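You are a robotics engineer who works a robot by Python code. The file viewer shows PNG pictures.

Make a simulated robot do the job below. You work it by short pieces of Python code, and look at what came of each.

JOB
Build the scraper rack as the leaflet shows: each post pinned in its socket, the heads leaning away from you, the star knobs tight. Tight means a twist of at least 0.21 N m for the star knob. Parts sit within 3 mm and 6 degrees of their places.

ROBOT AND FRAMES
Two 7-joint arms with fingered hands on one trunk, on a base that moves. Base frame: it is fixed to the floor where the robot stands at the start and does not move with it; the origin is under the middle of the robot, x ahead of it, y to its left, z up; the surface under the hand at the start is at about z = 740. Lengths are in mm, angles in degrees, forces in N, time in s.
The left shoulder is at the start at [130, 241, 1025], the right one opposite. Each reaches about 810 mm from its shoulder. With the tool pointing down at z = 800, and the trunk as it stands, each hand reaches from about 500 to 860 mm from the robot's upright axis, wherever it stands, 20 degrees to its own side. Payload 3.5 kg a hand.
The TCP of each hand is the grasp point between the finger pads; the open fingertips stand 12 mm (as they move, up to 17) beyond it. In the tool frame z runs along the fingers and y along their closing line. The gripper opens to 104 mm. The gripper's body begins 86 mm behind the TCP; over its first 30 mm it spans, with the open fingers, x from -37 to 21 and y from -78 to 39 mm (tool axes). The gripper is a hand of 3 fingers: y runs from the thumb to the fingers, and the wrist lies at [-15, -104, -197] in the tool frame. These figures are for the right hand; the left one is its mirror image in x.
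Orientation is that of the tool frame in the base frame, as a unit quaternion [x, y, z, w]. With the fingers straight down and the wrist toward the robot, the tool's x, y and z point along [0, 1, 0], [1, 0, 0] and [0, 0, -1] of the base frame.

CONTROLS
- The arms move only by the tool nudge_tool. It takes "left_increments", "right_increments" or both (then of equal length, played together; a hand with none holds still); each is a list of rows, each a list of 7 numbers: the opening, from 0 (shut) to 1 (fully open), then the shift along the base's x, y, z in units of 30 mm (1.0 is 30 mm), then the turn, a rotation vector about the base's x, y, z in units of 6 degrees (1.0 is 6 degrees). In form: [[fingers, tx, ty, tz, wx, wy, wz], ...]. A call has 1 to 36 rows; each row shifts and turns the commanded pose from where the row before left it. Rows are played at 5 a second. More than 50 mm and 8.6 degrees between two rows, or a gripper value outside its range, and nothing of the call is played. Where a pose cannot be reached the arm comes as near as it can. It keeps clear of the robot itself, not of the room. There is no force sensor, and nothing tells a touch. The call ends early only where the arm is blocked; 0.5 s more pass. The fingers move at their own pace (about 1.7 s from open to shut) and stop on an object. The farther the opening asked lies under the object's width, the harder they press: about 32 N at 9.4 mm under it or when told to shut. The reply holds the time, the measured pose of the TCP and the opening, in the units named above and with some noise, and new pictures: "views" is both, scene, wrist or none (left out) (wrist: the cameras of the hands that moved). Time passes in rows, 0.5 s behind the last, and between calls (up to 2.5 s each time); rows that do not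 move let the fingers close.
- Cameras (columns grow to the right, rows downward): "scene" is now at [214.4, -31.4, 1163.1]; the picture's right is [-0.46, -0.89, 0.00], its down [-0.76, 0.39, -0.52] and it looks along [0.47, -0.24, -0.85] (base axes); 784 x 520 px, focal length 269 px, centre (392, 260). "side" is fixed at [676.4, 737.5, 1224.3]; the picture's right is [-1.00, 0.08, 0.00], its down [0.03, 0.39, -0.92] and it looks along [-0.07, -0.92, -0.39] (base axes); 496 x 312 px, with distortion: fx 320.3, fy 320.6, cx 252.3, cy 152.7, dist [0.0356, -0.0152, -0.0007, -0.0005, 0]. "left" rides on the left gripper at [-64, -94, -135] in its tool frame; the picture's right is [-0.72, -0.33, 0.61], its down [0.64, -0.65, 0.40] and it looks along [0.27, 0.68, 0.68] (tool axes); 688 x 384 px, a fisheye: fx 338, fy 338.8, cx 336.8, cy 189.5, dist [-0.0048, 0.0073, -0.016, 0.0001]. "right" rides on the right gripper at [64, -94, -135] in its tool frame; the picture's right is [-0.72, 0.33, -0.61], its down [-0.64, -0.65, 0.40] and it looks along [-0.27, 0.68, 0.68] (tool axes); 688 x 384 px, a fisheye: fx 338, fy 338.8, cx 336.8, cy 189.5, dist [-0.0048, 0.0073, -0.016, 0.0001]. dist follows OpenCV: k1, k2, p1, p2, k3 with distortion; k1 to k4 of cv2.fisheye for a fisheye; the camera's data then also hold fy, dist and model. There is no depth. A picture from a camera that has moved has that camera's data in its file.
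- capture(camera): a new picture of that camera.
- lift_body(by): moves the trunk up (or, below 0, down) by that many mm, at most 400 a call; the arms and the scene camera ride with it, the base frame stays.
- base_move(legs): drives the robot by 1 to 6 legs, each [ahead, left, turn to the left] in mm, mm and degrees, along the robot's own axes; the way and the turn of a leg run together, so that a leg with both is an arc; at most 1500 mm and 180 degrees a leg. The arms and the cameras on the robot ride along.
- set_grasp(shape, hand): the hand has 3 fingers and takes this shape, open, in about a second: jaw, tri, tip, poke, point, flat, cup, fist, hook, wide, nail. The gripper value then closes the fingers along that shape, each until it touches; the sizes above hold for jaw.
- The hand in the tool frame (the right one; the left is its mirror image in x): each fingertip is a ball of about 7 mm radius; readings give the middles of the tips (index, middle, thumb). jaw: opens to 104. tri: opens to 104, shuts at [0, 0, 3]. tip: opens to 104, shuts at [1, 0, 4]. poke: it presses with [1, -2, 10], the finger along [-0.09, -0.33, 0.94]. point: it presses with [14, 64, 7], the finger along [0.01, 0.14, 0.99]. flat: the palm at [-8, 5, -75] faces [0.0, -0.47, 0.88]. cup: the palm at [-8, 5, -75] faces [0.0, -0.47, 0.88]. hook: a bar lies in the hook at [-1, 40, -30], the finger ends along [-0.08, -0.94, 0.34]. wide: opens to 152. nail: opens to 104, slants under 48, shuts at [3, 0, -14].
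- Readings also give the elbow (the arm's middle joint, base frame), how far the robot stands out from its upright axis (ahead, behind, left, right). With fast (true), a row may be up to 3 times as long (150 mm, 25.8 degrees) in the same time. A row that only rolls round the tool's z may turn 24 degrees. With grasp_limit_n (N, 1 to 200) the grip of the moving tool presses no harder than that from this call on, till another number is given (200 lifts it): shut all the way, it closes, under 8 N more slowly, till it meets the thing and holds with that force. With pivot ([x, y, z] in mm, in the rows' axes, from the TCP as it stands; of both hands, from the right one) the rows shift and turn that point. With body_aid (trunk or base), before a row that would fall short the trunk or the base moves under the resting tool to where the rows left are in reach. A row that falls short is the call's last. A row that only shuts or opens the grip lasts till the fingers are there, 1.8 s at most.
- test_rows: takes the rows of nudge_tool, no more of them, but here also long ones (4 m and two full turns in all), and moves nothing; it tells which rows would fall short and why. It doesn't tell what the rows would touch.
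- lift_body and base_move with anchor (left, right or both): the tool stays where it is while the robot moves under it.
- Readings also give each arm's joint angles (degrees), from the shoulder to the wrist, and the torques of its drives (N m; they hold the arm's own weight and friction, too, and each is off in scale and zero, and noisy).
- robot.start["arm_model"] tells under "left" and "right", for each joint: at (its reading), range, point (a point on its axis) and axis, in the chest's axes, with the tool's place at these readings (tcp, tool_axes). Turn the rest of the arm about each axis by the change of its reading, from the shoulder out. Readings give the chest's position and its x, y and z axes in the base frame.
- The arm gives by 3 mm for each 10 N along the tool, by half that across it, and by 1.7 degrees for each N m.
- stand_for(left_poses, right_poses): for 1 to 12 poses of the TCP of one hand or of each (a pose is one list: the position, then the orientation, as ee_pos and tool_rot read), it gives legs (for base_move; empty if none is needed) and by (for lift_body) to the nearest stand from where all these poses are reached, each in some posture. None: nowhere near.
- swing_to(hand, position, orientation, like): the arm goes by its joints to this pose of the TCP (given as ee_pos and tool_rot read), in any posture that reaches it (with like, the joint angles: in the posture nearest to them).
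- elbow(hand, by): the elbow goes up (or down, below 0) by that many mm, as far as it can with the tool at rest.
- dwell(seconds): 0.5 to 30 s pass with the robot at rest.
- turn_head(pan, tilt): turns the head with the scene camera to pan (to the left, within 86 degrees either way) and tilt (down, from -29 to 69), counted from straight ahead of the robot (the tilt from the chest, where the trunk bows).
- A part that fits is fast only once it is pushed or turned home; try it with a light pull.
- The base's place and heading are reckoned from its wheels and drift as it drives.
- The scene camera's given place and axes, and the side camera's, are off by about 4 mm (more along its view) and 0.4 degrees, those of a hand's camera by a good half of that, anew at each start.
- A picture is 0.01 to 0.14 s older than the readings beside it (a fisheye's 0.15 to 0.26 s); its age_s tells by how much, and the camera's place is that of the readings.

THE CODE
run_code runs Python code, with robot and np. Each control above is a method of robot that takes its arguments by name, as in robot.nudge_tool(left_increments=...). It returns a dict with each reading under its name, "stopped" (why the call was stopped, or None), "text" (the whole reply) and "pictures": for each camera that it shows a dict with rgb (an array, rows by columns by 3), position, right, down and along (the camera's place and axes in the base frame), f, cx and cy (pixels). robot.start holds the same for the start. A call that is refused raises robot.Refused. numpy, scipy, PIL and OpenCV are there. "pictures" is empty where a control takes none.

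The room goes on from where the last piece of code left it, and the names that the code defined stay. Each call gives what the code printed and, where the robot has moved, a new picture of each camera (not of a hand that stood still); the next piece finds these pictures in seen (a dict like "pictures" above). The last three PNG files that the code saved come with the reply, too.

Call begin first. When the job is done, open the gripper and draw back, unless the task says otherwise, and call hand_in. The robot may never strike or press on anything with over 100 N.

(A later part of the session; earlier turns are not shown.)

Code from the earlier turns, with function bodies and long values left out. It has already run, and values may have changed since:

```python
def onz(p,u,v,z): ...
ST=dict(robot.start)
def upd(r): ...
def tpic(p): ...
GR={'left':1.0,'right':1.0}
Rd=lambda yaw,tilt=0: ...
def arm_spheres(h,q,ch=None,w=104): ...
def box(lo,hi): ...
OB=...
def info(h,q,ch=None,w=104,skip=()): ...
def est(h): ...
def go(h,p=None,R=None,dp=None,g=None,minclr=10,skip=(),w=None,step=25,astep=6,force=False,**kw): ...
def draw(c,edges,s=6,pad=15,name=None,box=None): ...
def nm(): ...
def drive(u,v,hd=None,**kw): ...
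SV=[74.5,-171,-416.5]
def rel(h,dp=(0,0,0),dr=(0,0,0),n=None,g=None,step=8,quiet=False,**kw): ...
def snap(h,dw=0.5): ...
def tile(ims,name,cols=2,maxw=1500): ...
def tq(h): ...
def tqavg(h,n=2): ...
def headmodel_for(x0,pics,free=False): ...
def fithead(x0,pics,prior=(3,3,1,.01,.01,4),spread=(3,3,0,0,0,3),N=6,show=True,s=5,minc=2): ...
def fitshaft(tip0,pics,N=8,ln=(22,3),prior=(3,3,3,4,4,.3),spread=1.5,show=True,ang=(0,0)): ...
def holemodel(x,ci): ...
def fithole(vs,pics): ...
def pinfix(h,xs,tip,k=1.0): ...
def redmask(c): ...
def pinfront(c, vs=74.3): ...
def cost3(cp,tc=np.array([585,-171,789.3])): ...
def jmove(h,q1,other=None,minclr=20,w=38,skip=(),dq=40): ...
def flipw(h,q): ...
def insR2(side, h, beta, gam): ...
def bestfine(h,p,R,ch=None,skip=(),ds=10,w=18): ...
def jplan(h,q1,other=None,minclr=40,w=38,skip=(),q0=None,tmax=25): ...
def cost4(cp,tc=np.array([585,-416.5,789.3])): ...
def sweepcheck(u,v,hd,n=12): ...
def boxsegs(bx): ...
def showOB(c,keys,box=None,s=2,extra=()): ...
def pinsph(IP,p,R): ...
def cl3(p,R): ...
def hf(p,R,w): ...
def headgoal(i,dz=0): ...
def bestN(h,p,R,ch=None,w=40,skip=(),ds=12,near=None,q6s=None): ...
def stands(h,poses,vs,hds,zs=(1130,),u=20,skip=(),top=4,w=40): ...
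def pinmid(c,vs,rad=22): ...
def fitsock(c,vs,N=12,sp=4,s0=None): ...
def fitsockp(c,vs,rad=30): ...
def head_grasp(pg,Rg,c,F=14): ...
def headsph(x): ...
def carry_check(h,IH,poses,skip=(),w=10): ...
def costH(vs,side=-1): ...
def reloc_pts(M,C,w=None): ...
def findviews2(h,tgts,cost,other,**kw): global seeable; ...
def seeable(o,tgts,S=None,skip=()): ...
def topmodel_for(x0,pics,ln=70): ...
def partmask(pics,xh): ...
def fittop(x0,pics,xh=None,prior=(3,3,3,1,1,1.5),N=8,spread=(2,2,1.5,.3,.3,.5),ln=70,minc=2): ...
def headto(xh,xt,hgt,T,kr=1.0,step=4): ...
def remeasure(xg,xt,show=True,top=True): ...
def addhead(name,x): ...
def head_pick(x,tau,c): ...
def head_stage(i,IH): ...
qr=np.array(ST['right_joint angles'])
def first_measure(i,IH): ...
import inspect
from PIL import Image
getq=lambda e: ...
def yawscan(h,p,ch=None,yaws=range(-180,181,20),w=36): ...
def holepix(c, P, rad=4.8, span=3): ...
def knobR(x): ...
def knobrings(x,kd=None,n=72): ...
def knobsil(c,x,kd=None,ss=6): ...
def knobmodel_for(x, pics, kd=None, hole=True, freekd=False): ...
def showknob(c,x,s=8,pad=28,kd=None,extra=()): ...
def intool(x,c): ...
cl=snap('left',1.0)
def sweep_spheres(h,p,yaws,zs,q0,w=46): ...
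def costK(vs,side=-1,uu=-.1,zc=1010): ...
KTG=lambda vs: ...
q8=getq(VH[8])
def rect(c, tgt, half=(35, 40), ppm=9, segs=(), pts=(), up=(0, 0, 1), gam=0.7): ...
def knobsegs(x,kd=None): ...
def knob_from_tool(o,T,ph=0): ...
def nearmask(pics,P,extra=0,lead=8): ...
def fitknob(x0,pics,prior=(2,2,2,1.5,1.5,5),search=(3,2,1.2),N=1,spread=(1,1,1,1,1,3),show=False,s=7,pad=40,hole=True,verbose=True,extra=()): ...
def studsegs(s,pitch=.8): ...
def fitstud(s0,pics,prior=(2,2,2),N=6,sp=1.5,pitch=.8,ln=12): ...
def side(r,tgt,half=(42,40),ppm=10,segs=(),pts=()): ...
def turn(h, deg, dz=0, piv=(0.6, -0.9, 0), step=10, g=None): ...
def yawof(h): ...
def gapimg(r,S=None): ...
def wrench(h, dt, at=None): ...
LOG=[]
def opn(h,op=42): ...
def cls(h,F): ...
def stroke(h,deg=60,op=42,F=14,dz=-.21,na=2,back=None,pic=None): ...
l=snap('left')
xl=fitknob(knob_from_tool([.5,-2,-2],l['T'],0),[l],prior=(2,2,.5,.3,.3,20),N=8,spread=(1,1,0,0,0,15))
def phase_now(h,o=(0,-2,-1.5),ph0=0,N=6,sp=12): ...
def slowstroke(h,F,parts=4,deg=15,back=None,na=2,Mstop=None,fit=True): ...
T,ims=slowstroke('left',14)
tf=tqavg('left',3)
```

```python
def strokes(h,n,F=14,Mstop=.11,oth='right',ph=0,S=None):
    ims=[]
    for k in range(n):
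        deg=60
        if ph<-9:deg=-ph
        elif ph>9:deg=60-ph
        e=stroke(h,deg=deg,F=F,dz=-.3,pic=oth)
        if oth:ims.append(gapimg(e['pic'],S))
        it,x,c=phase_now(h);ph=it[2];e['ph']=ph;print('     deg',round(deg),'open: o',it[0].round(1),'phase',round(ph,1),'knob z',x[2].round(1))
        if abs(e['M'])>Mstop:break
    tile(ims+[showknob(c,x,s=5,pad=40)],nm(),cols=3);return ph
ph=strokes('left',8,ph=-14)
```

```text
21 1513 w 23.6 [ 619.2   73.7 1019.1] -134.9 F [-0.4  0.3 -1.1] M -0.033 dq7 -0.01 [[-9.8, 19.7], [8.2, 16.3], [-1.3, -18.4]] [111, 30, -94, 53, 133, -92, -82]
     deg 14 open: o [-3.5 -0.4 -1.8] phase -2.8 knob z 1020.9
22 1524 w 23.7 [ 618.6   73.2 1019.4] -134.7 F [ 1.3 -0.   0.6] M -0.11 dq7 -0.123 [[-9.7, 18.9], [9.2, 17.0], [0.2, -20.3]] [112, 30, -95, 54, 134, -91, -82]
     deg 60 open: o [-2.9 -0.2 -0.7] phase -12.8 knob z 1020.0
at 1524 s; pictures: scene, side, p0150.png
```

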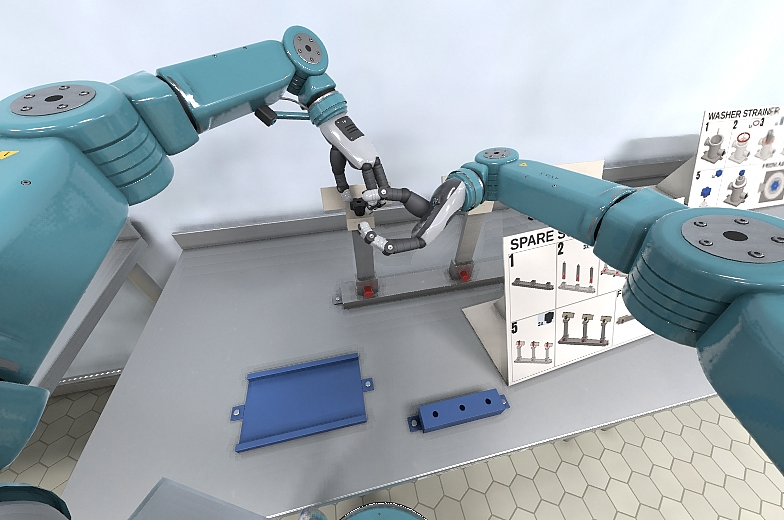

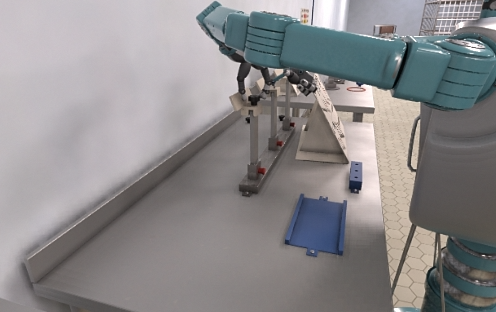

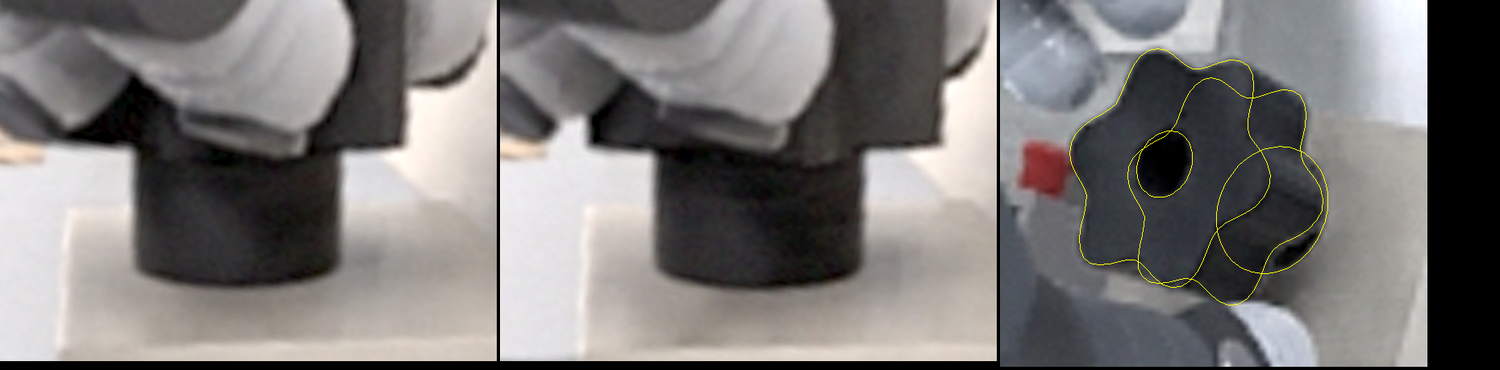

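```python
def tqn(h,n):
    return np.mean([tq(h)]+[tqavg(h,1) for i in range(n-1)],0)
def baseline(h,parts=6,deg=10,n=4):
    turn(h,parts*deg+4,0,step=7.5);turn(h,-4,0,step=3);B=[(yawof(h),tqn(h,n))]
    for k in range(parts):turn(h,-deg,0,step=3);B.append((yawof(h),tqn(h,n)))
    return B
def base_at(B,y):
    Y=np.array([b[0] for b in B]);Y=np.degrees(np.unwrap(np.radians(Y)));y=(y-Y.mean()+180)%360-180+Y.mean();T=np.array([b[1] for b in B])
    return np.array([np.polyval(np.polyfit(Y-Y.mean(),T[:,j],2),y-Y.mean()) for j in range(7)])
def tighten(h,B,F,parts=6,deg=10,back=60,Mstop=.3,ph=0,n=4):
    turn(h,back+4,0,step=7.5);turn(h,-4,0,step=3)
    it,x,c=phase_now(h);ph=it[2];print('open',round(yawof(h),1),it[0].round(1),'phase',round(ph,1),'knobyaw',round(x[5]%60,1))
    cls(h,F);ims=[];done=0
    for k in range(parts+1):
        if k:turn(h,-deg,0,step=2.5);done+=deg
        t=tqn(h,n);Fv,M=wrench(h,t-base_at(B,yawof(h)))
        it,x,c=phase_now(h,ph0=ph,sp=6,N=4);ph=it[2];ims.append(showknob(c,x,s=4,pad=42))
        print(k,round(yawof(h),1),'M',round(M,3),'F',Fv.round(1),'o',it[0].round(1),'phase',round(ph,1),'knobyaw',round(x[5]%60,1),'w',ST[h+'_gripper_width'],np.array(ST[h+'_fingertips'])[:,:2].tolist())
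        if -M>Mstop:break
    t=np.mean([t,tqn(h,n)],0);opn(h);tf=tqn(h,2*n);Fv,M=wrench(h,t-tf);print('on release: M',round(M,3),'F',Fv.round(1),(t-tf).round(2))
    it,x,c=phase_now(h,ph0=ph);print('after: phase',round(it[2],1),'knobyaw',round(x[5]%60,1),'o',it[0].round(1));ims.append(showknob(c,x,s=4,pad=42))
    if back-done:turn(h,-(back-done),0,step=7.5)
    tile(ims,nm(),cols=4)
R=est('left')[1];rel('left',R@[-2.3,.8,0]+[0,0,-1.2],n=2)
B1=baseline('left')
for b in B1:print(round(b[0],1),b[1].round(2),(b[1]-base_at(B1,b[0])).round(2))
tighten('left',B1,25)
```

```text
l at [ 617.4   75.6 1019. ] w 42.0 tq [14.23, -0.53, 4.86, 0.24, 0.56, 0.08, 0.09]
-75.0 [12.05 -2.2   6.1  -1.1   0.12  0.56  0.06] [ 0.01  0.24  0.01  0.08  0.01 -0.02  0.01]
-84.8 [12.27 -2.42  6.11 -0.96  0.25  0.52  0.04] [-0.11 -0.36  0.02 -0.05 -0.01  0.01 -0.01]
-94.8 [12.92 -1.69  5.97 -0.84  0.36  0.45  0.05] [ 0.15  0.04 -0.05 -0.16 -0.02  0.03 -0.02]
-104.8 [13.25 -1.62  5.89 -0.47  0.48  0.34  0.1 ] [ 0.06 -0.16  0.02  0.05  0.01  0.01  0.02]
-114.8 [13.47 -0.96  5.64 -0.37  0.56  0.2   0.07] [-0.2   0.3   0.    0.05  0.01 -0.04 -0.  ]
-124.8 [14.26 -1.    5.36 -0.25  0.58  0.13  0.09] [ 0.08  0.11  0.03  0.13 -0.    0.    0.01]
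-134.7 [14.75 -1.18  4.92 -0.49  0.6   0.03  0.06] [ 0.01 -0.16 -0.02 -0.1  -0.    0.01 -0.01]
open -74.9 [-0.9 -0.5 -2.3] phase -12.9 knobyaw 28.0
0 -74.9 M 0.016 F [-0.2 -0.4  0.7] o [-0.6  1.9 -2.8] phase -14.0 knobyaw 29.1 w 23.5 [[-9.3, 19.2], [9.2, 18.8], [0.3, -17.8]]
1 -84.6 M -0.15 F [ 0.2 -0.4  0.2] o [-0.7  1.8 -2.3] phase -16.9 knobyaw 22.3 w 23.4 [[-8.8, 19.1], [9.1, 18.5], [-0.7, -18.2]]
2 -94.6 M -0.218 F [ 0.8 -0.   0.4] o [-1.1  1.3 -3. ] phase -17.9 knobyaw 13.3 w 23.3 [[-7.5, 19.3], [8.7, 19.1], [-0.5, -18.4]]
3 -104.5 M -0.264 F [ 0.4 -0.1  0.1] o [-1.5  0.5 -3.1] phase -20.5 knobyaw 6.0 w 23.1 [[-7.5, 19.3], [8.7, 19.1], [-0.1, -19.1]]
4 -114.1 M -0.286 F [ 0.3  0.2 -0.1] o [-1.3  1.1 -3. ] phase -19.7 knobyaw 55.6 w 23.1 [[-7.5, 19.3], [9.2, 18.0], [-0.1, -19.1]]
5 -124.2 M -0.312 F [-2.   0.4  2. ] o [-1.5  1.  -3. ] phase -20.2 knobyaw 46.0 w 23.5 [[-7.5, 19.3], [9.1, 19.2], [-0.1, -19.1]]
on release: M -0.327 F [-1.9  0.3  2.1] [ 0.64 -0.83  0.77  0.52  0.52 -0.44 -0.17]
after: phase -21.9 knobyaw 47.2 o [-1.2 -1.  -3.3]
at 1577 s; pictures: scene, side, p0151.png
```

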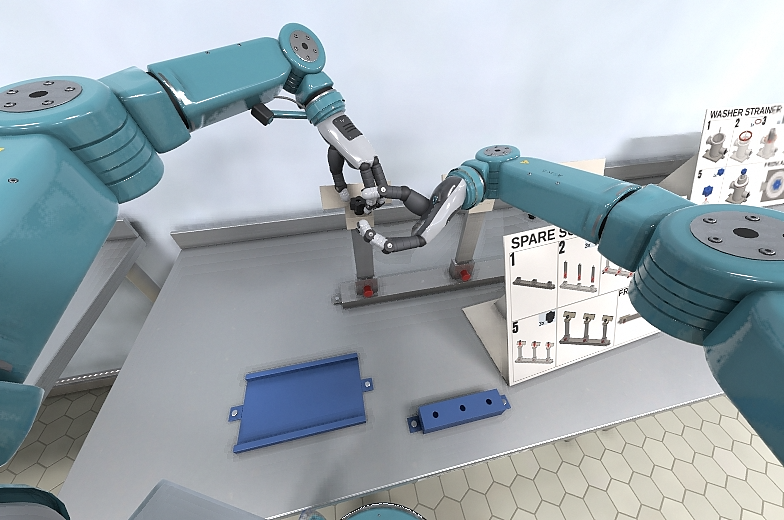

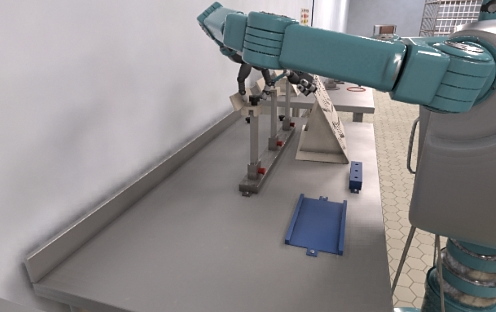

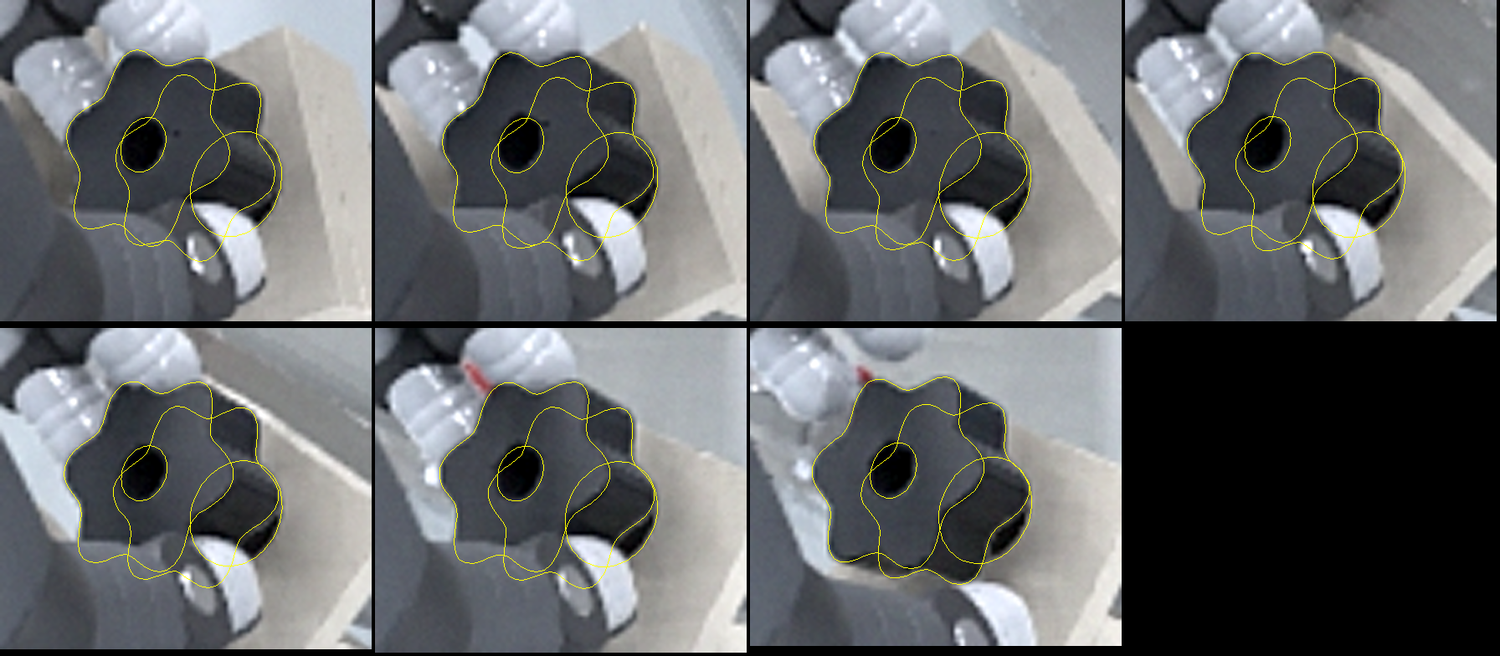

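```python
tighten('left',B1,25,parts=3,deg=6.5,back=19.5,Mstop=.36)
```

```text
open -115.3 [-0.6 -0.3 -2.4] phase -11.8 knobyaw 46.6
0 -115.3 M -0.015 F [ 0.1 -0.1  0.9] o [-1.  -0.  -2.6] phase -13.5 knobyaw 48.2 w 21.6 [[-8.8, 17.7], [8.8, 17.4], [-0.7, -19.8]]
1 -121.5 M -0.097 F [-0.8  0.5 -2.3] o [-1.7 -0.4 -3.1] phase -18.1 knobyaw 46.6 w 21.9 [[-8.5, 18.8], [8.8, 17.4], [-1.2, -20.1]]
2 -127.5 M -0.303 F [-1.8  0.7 -0.6] o [-1.8 -1.  -3.4] phase -20.9 knobyaw 43.3 w 21.3 [[-8.5, 18.8], [10.5, 16.9], [0.8, -20.0]]
3 -135.2 M -0.012 F [ 3.3 11.9 -1.9] o [ 0.8 -3.  -1.7] phase -24.6 knobyaw 39.4 w 3.0 [[-9.3, 7.8], [13.6, 6.2], [9.8, 2.7]]
on release: M -0.03 F [ 3.8 12.6 -1.8] [-0.96  5.65 -3.   -1.82 -2.27 -1.8   0.04]
after: phase -29.8 knobyaw 45.0 o [ 2.6 -3.1 -1.8]
at 1600 s; pictures: scene, side, p0152.png
```

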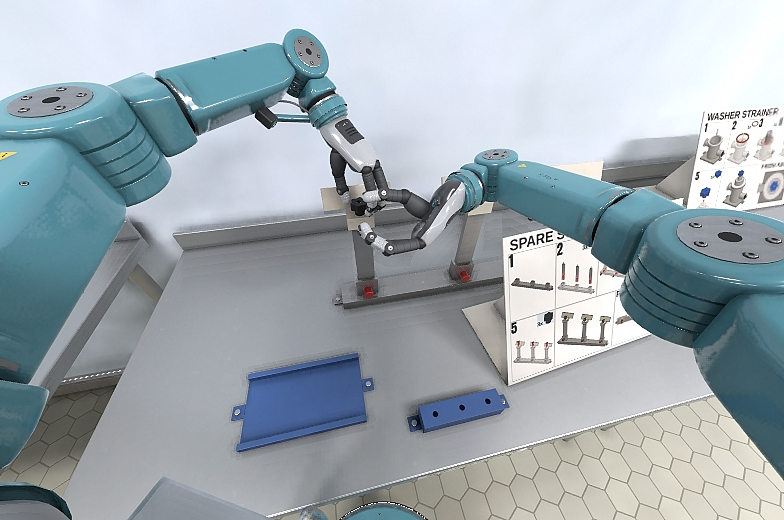

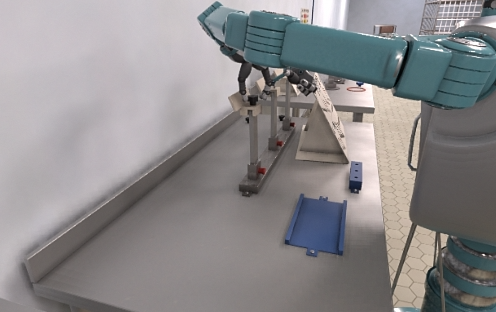

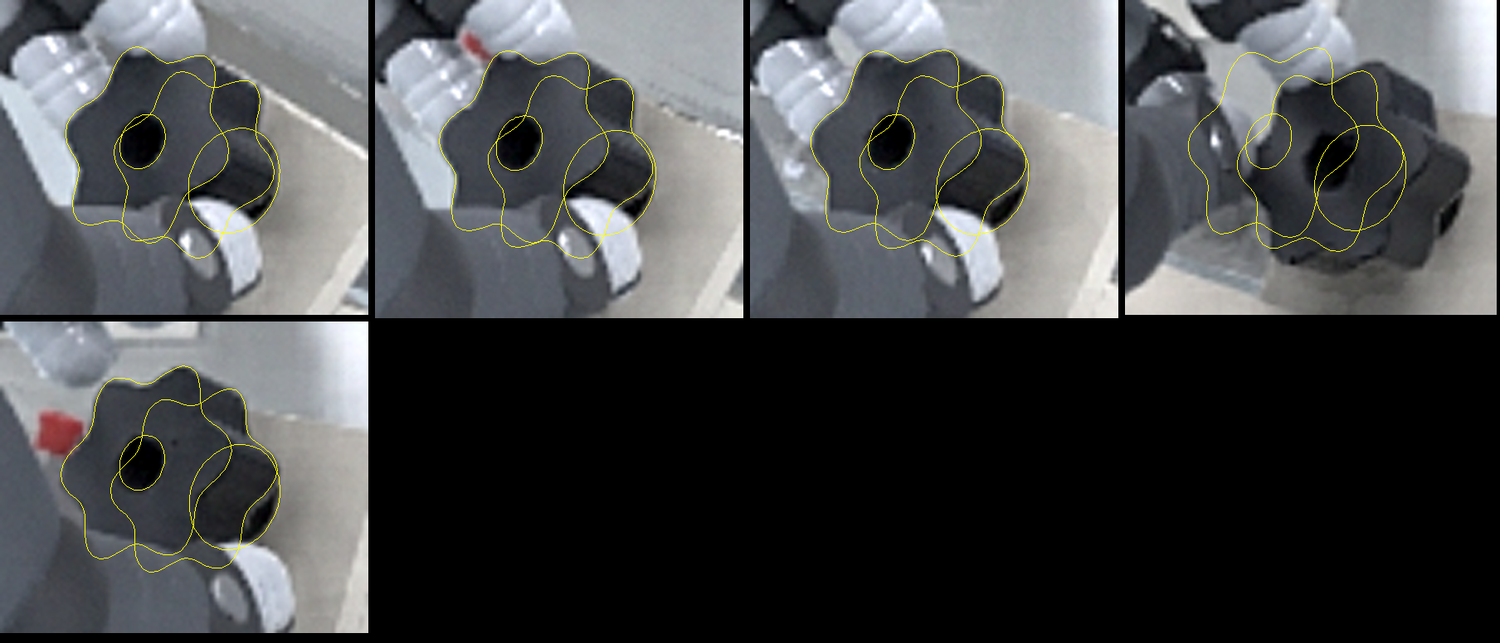

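```python
rel('left',[0,0,45],step=6)
go('left',[590,150,1085],Rd(-60),minclr=20,step=15,astep=5)
l=snap('left');r=snap('right')
xh=fithead([616,75,994,0,1,0],[l,r],prior=(3,3,2,2,3,2),N=8,spread=(1.5,1.5,1,1,1,1),show=False)
print(pinmid(l,74.5))
tile([draw(l,headmodel_for(xh,[l,r])(xh,0),s=4,pad=12),rect(r,[616,75,1000],(45,40),8),rect(l,[600,74.5,795],(40,40),8,up=(1,0,0))],nm())
```

```text
l at [ 615.5   76.1 1062.5] w 41.7 tq [14.67, -0.44, 4.59, 0.25, 0.62, 0.08, 0.01]
l at [ 590.6  150.3 1085.6] err [0.6 0.3 0.6] [-0.1 -0.3 -0. ] w 41.4 q [138, 61, -107, 108, 103, -63, 14] clr (35.6, 'hd1_1', 14)
[1181, 1180, 781, 779, 747, 739, 695, 694]
fit [620.11  75.34 994.07   0.59   1.72  -0.93] sd [0.02 0.06 0.03 0.05 0.06 0.04] n 184 med 0.32
[591.17  75.51 789.3 ]
at 1607 s; pictures: scene, left, side, p0153.png
```

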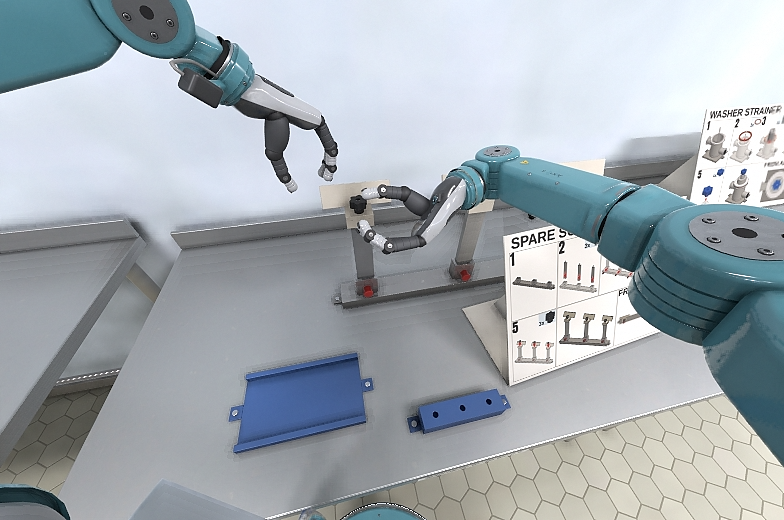

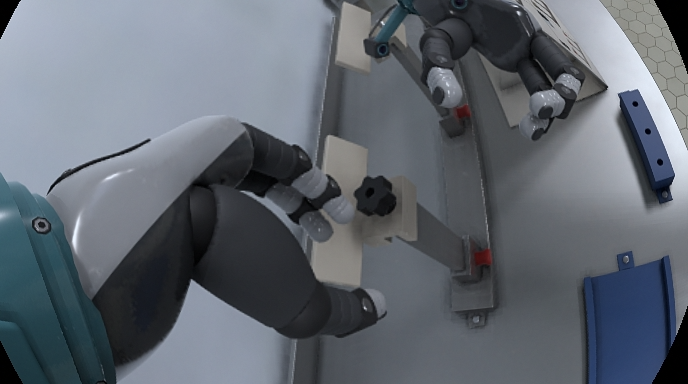

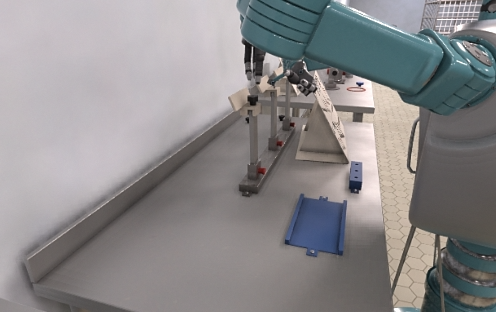

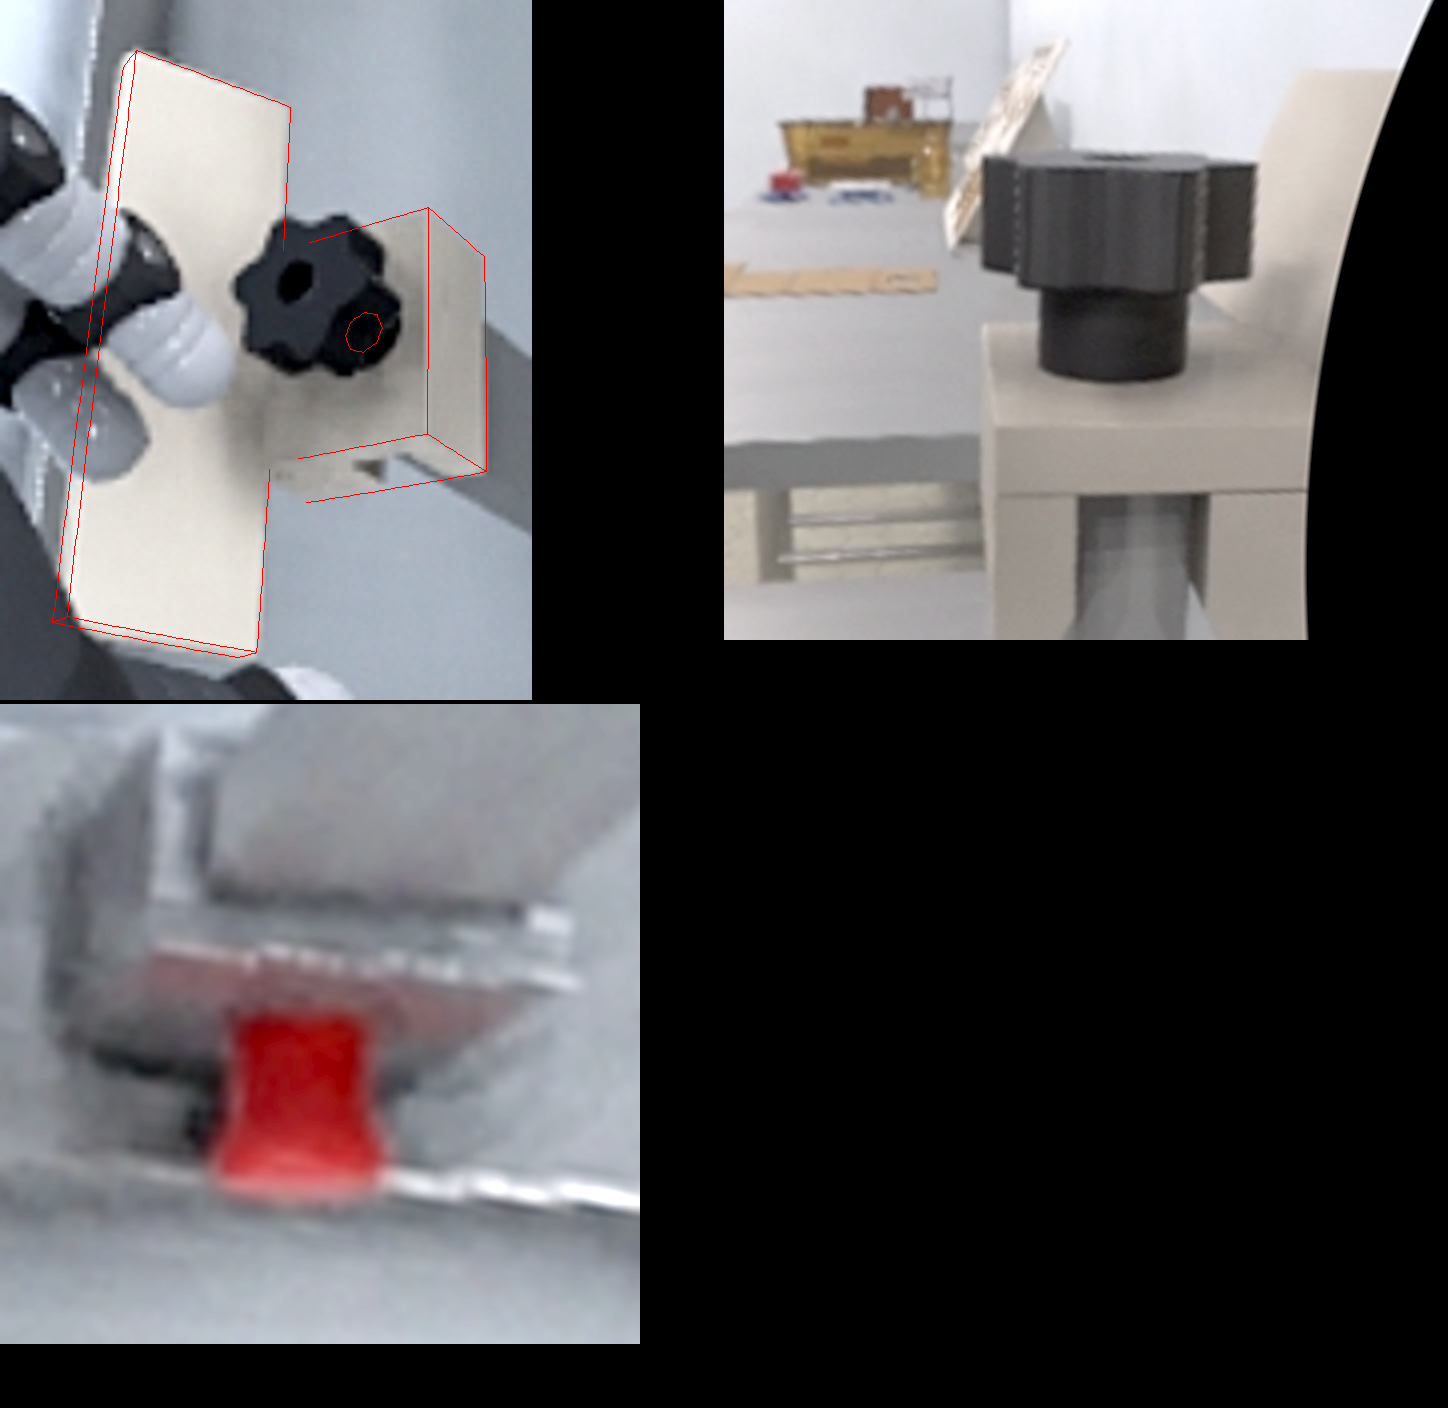

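```python
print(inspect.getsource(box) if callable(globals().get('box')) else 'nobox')
OB['kn1']=(np.array([618,75,1007.]),np.eye(3),np.array([17,17,14.]))
go('left',[560,230,1130],Rd(-60),minclr=20)
oth=arm_spheres('left',ST['left_joint angles'],w=42)
jmove('right',q8,other=oth,minclr=18)
jmove('right',[115,25,-104,67,-10,89,15],other=oth,minclr=24)
jmove('right',qr,other=oth,minclr=30)
K2=np.array([831,-526,765.]);K3=np.array([682,-611,765.])
print(OB['knob2'][0],OB['knob3'][0])
for nme,K in(('k2',K2),('k3',K3)):
  for h in('left','right'):
    best_=[]
    for y in range(-180,180,30):
        import io,contextlib
        with contextlib.redirect_stdout(io.StringIO()):
            o=stands(h,[(K,Rd(y)),(K+[0,0,80],Rd(y))],vs=range(-950,-250,70),hds=range(-70,71,20),zs=(1135,1050),u=18,skip=('knob',),top=0)
        if o:best_.append((round(o[0][0]),y,o[0][1],info(h,o[0][2][0],o[0][3],40,('knob','table'))))
    best_.sort(key=lambda t:-t[0]);print(nme,h)
    for b in best_[:4]:print('   ',b)
```

```text
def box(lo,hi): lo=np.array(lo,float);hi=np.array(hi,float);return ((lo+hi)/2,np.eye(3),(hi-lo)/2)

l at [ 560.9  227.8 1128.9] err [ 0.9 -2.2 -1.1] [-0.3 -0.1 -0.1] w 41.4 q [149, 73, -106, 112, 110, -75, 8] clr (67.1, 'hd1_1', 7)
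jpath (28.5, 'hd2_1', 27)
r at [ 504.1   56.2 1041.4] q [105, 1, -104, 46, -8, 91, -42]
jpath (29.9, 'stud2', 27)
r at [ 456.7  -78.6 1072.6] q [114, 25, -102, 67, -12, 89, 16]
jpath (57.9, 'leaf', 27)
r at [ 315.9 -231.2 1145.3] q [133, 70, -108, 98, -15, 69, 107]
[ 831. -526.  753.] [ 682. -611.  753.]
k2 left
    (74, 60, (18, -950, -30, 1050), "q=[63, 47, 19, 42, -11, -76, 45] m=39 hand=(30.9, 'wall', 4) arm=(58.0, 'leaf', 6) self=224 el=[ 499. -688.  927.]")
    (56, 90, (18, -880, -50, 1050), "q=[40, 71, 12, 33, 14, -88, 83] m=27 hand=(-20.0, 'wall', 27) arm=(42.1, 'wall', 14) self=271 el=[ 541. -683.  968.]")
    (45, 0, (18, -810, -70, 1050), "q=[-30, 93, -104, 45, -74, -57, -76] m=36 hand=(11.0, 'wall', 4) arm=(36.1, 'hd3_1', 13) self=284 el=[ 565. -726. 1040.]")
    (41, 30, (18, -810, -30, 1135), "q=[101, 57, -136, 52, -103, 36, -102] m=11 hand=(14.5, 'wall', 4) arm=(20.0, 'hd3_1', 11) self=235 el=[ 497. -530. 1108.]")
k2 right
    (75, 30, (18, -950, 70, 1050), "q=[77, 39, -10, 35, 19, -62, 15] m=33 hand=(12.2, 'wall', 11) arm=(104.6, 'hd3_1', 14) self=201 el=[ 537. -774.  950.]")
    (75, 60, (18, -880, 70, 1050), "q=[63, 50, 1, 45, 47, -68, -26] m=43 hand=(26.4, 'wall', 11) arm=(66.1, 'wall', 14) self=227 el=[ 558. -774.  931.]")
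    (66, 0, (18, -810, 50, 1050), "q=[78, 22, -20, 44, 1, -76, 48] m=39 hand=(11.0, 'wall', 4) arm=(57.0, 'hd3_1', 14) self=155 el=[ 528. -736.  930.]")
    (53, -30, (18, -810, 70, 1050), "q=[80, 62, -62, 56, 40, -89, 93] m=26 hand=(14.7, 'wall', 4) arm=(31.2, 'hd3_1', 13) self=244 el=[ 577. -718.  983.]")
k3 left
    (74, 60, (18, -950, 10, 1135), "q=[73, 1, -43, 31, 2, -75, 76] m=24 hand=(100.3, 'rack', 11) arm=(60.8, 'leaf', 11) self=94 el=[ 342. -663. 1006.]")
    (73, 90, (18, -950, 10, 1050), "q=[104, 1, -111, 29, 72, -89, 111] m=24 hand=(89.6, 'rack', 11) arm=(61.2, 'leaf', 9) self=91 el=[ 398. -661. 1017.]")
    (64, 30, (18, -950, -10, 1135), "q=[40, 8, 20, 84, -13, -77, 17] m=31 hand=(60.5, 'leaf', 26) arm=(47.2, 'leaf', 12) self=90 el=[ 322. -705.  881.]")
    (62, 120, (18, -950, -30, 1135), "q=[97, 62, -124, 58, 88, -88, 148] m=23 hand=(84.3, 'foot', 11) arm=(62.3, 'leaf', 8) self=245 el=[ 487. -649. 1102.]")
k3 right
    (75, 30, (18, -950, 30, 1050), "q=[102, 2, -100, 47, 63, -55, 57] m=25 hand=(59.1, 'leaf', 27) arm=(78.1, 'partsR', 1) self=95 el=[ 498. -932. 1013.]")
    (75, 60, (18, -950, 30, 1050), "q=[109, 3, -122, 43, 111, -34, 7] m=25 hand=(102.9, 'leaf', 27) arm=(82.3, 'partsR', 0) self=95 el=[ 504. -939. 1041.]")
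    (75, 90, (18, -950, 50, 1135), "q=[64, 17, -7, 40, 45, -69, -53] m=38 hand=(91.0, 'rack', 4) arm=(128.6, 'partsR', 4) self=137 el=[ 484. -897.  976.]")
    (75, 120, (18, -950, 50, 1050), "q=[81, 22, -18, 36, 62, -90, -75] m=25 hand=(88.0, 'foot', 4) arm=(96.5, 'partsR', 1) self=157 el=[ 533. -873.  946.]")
at 1615 s; pictures: scene, right, left, side
```

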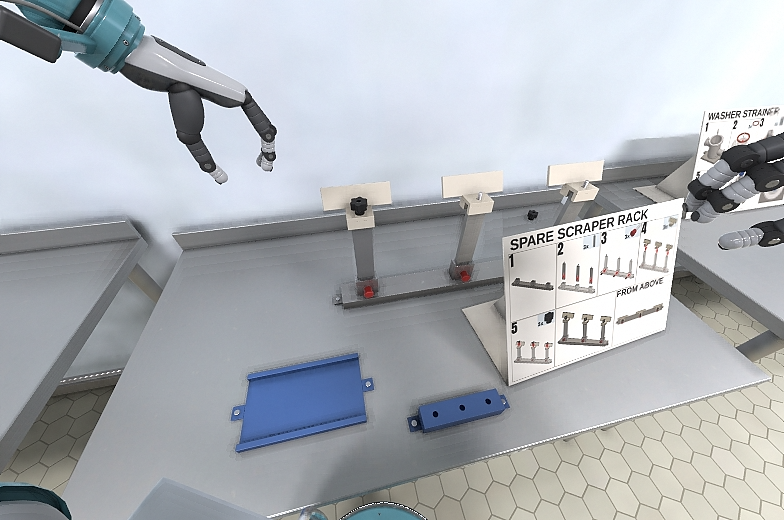

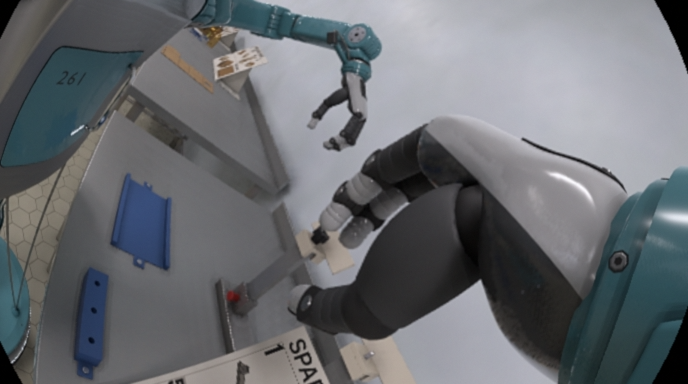

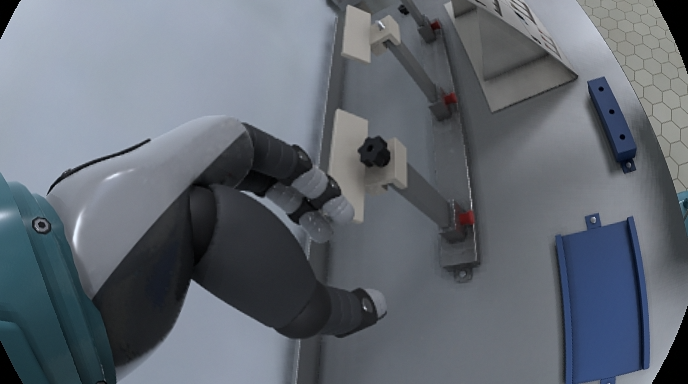

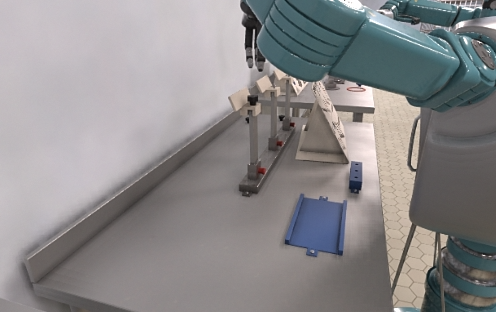

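```python
for k in('wall','tableR','leafR','partsR','leaf','table'):print(k,OB[k][0].round(),OB[k][2].round())
def finesearch(h,K,yaws,vs,hds,zs,ups=(0,80,200,330)):
    out=[]
    for y in yaws:
        with contextlib.redirect_stdout(io.StringIO()):
            o=stands(h,[(K+[0,0,d],Rd(y)) for d in ups[:3]],vs=vs,hds=hds,zs=zs,u=18,skip=('knob',),top=0)
        for sc,st,qs,ch,tc in o[:3]:out.append((round(sc),y,st,round(tc),[info(h,q,ch,46,('knob','table')) for q in(qs[0],qs[2])]))
    out.sort(key=lambda t:-t[0])
    for b in out[:6]:print(b[:4],'\n      ',b[4][0],'\n      ',b[4][1])
print('k2');finesearch('left',K2,(30,45,60,75),range(-1080,-800,40),range(-50,1,10),(1135,1090,1050))
print('k3');finesearch('left',K3,(30,60,90),range(-1080,-800,40),range(-40,21,10),(1135,))
```

```text
wall [1002.    0. 1250.] [  98. 2000. 1250.]
tableR [  579. -1385.   750.] [324. 615.  50.]
leafR [  825. -1200.   885.] [115. 250. 145.]
partsR [  475. -1340.   820.] [225. 260.  80.]
leaf [ 430. -364.  875.] [213. 152.   3.]
table [568. -40. 720.] [335. 647.  20.]
k2
(75, 60, (18, -960, -30, 1050), 33) 
       q=[65, 48, 19, 39, -12, -74, 44] m=37 hand=(30.1, 'wall', 4) arm=(65.2, 'leaf', 6) self=227 el=[ 501. -695.  933.] 
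       q=[101, 49, 14, 34, -31, -88, 30] m=27 hand=(30.1, 'wall', 4) arm=(90.7, 'leaf', 6) self=227 el=[ 530. -711. 1051.]
(75, 75, (18, -920, -30, 1050), 33) 
       q=[73, 41, 20, 35, -28, -81, 61] m=33 hand=(8.3, 'wall', 27) arm=(65.6, 'leaf', 6) self=212 el=[ 519. -693.  943.] 
       q=[129, 57, -106, 28, 58, -90, 71] m=25 hand=(8.2, 'wall', 27) arm=(68.6, 'wall', 14) self=232 el=[ 517. -656. 1106.]
(72, 45, (18, -1000, -30, 1050), 33) 
       q=[63, 56, 15, 33, 6, -64, 26] m=31 hand=(20.4, 'wall', 4) arm=(61.3, 'leaf', 9) self=244 el=[ 490. -701.  952.] 
       q=[112, 64, -39, 24, 22, -78, 24] m=22 hand=(20.4, 'wall', 4) arm=(86.4, 'leaf', 8) self=252 el=[ 502. -696. 1079.]
(71, 75, (18, -920, -40, 1090), 37) 
       q=[58, 55, 17, 28, -12, -74, 66] m=26 hand=(8.2, 'wall', 27) arm=(68.7, 'wall', 14) self=242 el=[ 521. -699.  984.] 
       q=[86, 57, 17, 36, -32, -93, 47] m=22 hand=(8.2, 'wall', 27) arm=(68.7, 'wall', 14) self=247 el=[ 543. -710. 1063.]
(70, 60, (18, -960, -40, 1090), 37) 
       q=[45, 63, 10, 30, 13, -64, 52] m=28 hand=(30.1, 'wall', 4) arm=(62.7, 'leaf', 8) self=258 el=[ 501. -697.  988.] 
       q=[80, 65, 17, 38, -15, -87, 33] m=28 hand=(30.1, 'wall', 4) arm=(92.3, 'wall', 14) self=262 el=[ 527. -713. 1059.]
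(70, 60, (18, -920, -40, 1135), 50) 
       q=[51, 53, 20, 24, -7, -60, 54] m=22 hand=(30.1, 'wall', 4) arm=(56.6, 'leaf', 8) self=238 el=[ 503. -690. 1015.] 
       q=[61, 63, 14, 47, -2, -90, 44] m=25 hand=(30.1, 'wall', 4) arm=(54.4, 'leaf', 6) self=258 el=[ 509. -664. 1065.]
k3
(75, 60, (18, -1080, 0, 1135), 88) 
       q=[72, 36, -61, 49, 29, -70, 77] m=45 hand=(99.8, 'rack', 11) arm=(69.0, 'leaf', 11) self=182 el=[ 342. -682. 1014.] 
       q=[97, 45, -74, 62, 46, -89, 73] m=26 hand=(78.1, 'hd3_1', 11) arm=(124.0, 'leaf', 10) self=205 el=[ 344. -646. 1121.]
(75, 60, (18, -1040, -10, 1135), 90) 
       q=[45, 22, 9, 69, -16, -83, 51] m=32 hand=(99.7, 'rack', 11) arm=(89.2, 'leaf', 11) self=141 el=[ 344. -733.  913.] 
       q=[119, 62, -110, 80, 62, -85, 88] m=30 hand=(78.1, 'hd3_1', 11) arm=(130.7, 'leaf', 11) self=243 el=[ 354. -598. 1171.]
(75, 60, (18, -1040, 0, 1135), 88) 
       q=[58, 4, 17, 54, -35, -73, 45] m=27 hand=(99.7, 'rack', 11) arm=(100.4, 'leaf', 12) self=101 el=[ 347. -768.  944.] 
       q=[108, 43, -95, 66, 58, -87, 83] m=28 hand=(78.1, 'hd3_1', 11) arm=(127.9, 'leaf', 11) self=198 el=[ 349. -613. 1154.]
(72, 30, (18, -1080, 0, 1135), 88) 
       q=[54, 15, 17, 57, -6, -65, 8] m=38 hand=(60.5, 'leaf', 26) arm=(56.1, 'leaf', 13) self=128 el=[ 326. -755.  934.] 
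       q=[84, 50, -51, 69, 46, -80, 40] m=35 hand=(93.4, 'hd3_1', 21) arm=(100.1, 'leaf', 11) self=220 el=[ 317. -622. 1084.]
(72, 30, (18, -1080, 10, 1135), 66) 
       q=[69, 3, 19, 35, -19, -54, 8] m=26 hand=(60.5, 'leaf', 26) arm=(54.8, 'leaf', 13) self=111 el=[ 325. -754.  989.] 
       q=[95, 32, -65, 52, 50, -73, 38] m=42 hand=(93.5, 'hd3_1', 21) arm=(113.6, 'leaf', 12) self=173 el=[ 309. -645. 1110.]
(72, 90, (18, -1080, -10, 1135), 90) 
       q=[68, 41, -49, 43, 24, -87, 98] m=28 hand=(88.3, 'rack', 11) arm=(95.7, 'leaf', 10) self=195 el=[ 391. -718. 1012.] 
       q=[119, 51, -118, 58, -109, 93, -76] m=22 hand=(67.5, 'hd3_1', 11) arm=(157.5, 'leaf', 10) self=218 el=[ 390. -679. 1181.]
at 1615 s; pictures: none, as the robot has not moved
```

```python
print(sweepcheck(18,-1000,-10,n=40))
r_=upd(robot.turn_head(pan=-62,tilt=48))
Image.fromarray(r_['pictures']['scene']['rgb']).resize((1176,780)).save(nm())
```

```text
{'left': (98.3, 'kn1', 7), 'right': (206.8, 'leaf', 7), 'trunk': 64.6}
at 1617 s; pictures: scene, side, p0154.png
```

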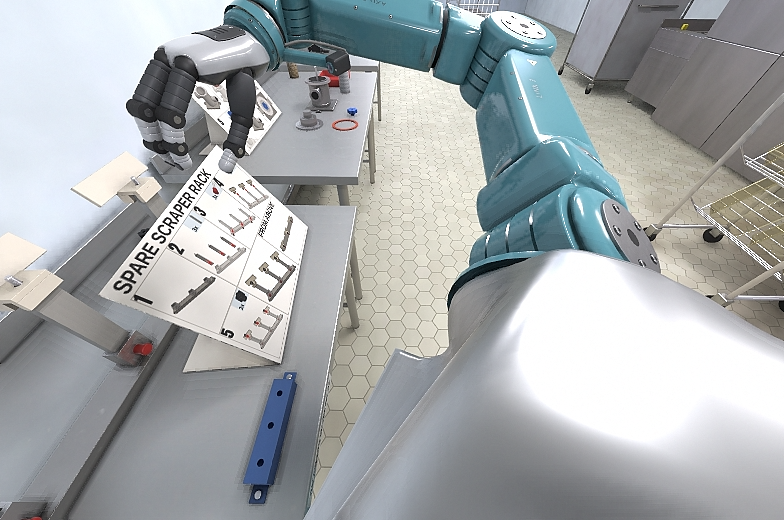

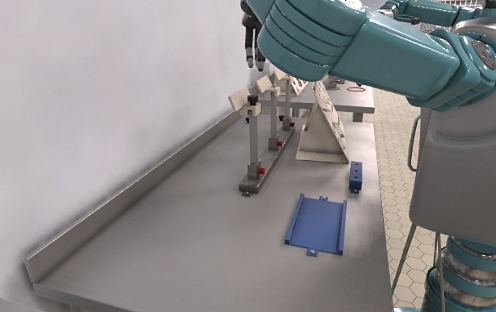

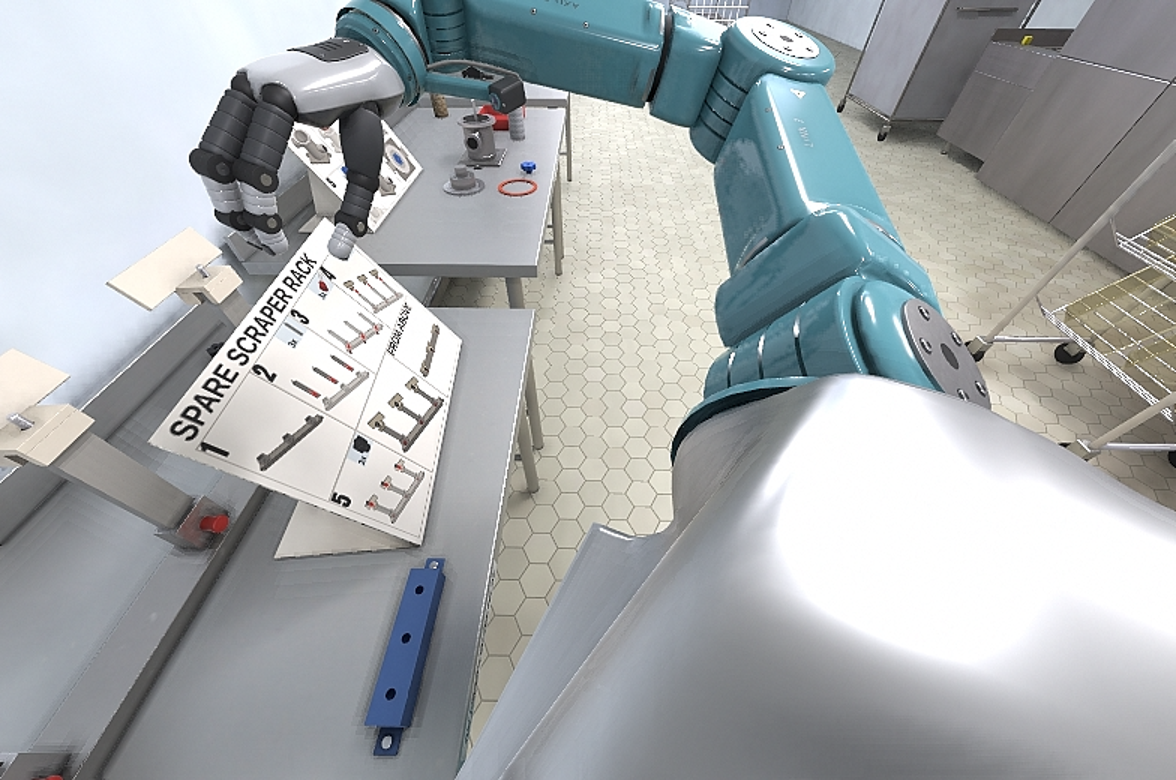

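```python
sc_=tpic(r_['pictures']['scene'])
for u in((532,490),(538,448),(559,274),(570,180)):print(onz(sc_,u[0]/1.5,u[1]/1.5,0).round())
for u,z in(((533,309),740),((537,265),800),((537,265),770)):print(onz(sc_,u[0]/1.5,u[1]/1.5,z).round())
print('cart',[onz(sc_,u[0]/1.5,u[1]/1.5,0).round() for u in((978,360),(1075,455),(1068,362))])
print(ST['stands out'])
# base outline in the left camera's picture taken at knob 1
print(robot.start.get('stands out'))
Image.fromarray(cl['rgb']).resize((1376,768)).save(nm())
```

```text
[ 322. -640.    0.]
[ 319. -816.    0.]
[  327. -2018.     0.]
[  339. -3394.     0.]
[ 249. -694.  740.]
[ 244. -778.  800.]
[ 252. -828.  770.]
cart [array([-1657., -1349.,     0.]), array([-1702.,  -835.,     0.]), array([-2062., -1346.,     0.])]
[518.0, 240.0, 590.0, 581.0]
[548.0, 240.0, 305.0, 603.0]
at 1617 s; pictures: p0155.png
```

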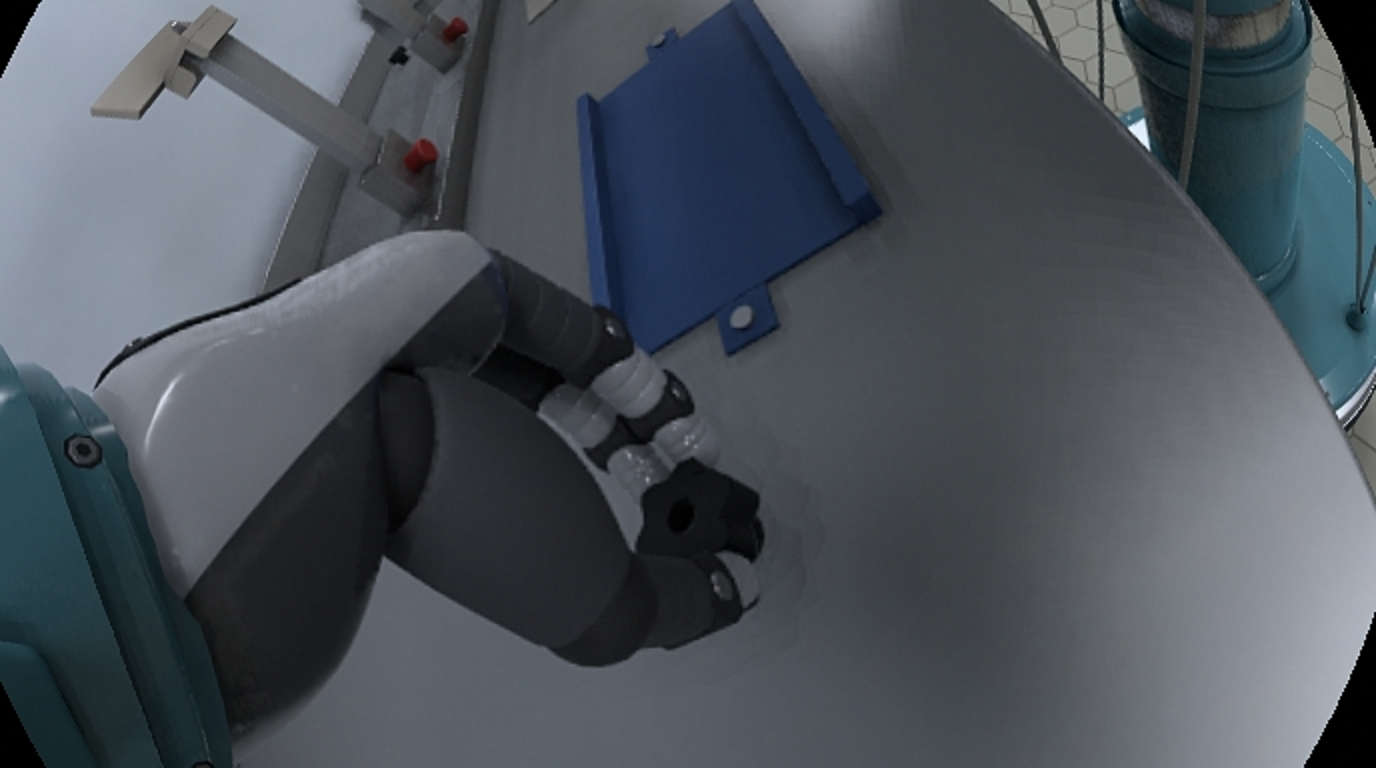

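```python
upd(robot.turn_head(pan=30,tilt=45))
drive(0,-640)
l=snap('left')
for vs_ in SV:
    try:print(vs_,pinmid(l,vs_,26))
    except Exception as e:print(e)
im=showOB(l,['hd2_0','hd2_1','hd3_0','hd3_1','sock2','sock3','knob2','knob3','rack'],s=2)
if im is not None:Image.fromarray(np.array(im)).save(nm())
```

```text
l p [ 552.9 -603.1 1128.3] z [-0.001, -0.003, -1.0] y [0.501, -0.866, 0.002] w 41.4 q [148, 74, -107, 113, 109, -74, 8] el [ 394. -279. 1212.]
r p [  307.9 -1062.9  1146. ] z [0.275, 0.471, -0.838] y [0.328, 0.774, 0.542] w 36.8 q [133, 70, -108, 98, -14, 69, 107] el [  -39. -1222.  1197.]
base [  12. -668.] -26.7 chest [  71. -700. 1141.] t 1624.0
74.5 [ 845.46 -872.17  789.3 ]
-171 [ 845.46 -872.17  789.3 ]
-416.5 [ 845.46 -872.17  789.3 ]
at 1625 s; pictures: scene, right, left, side, p0156.png
```

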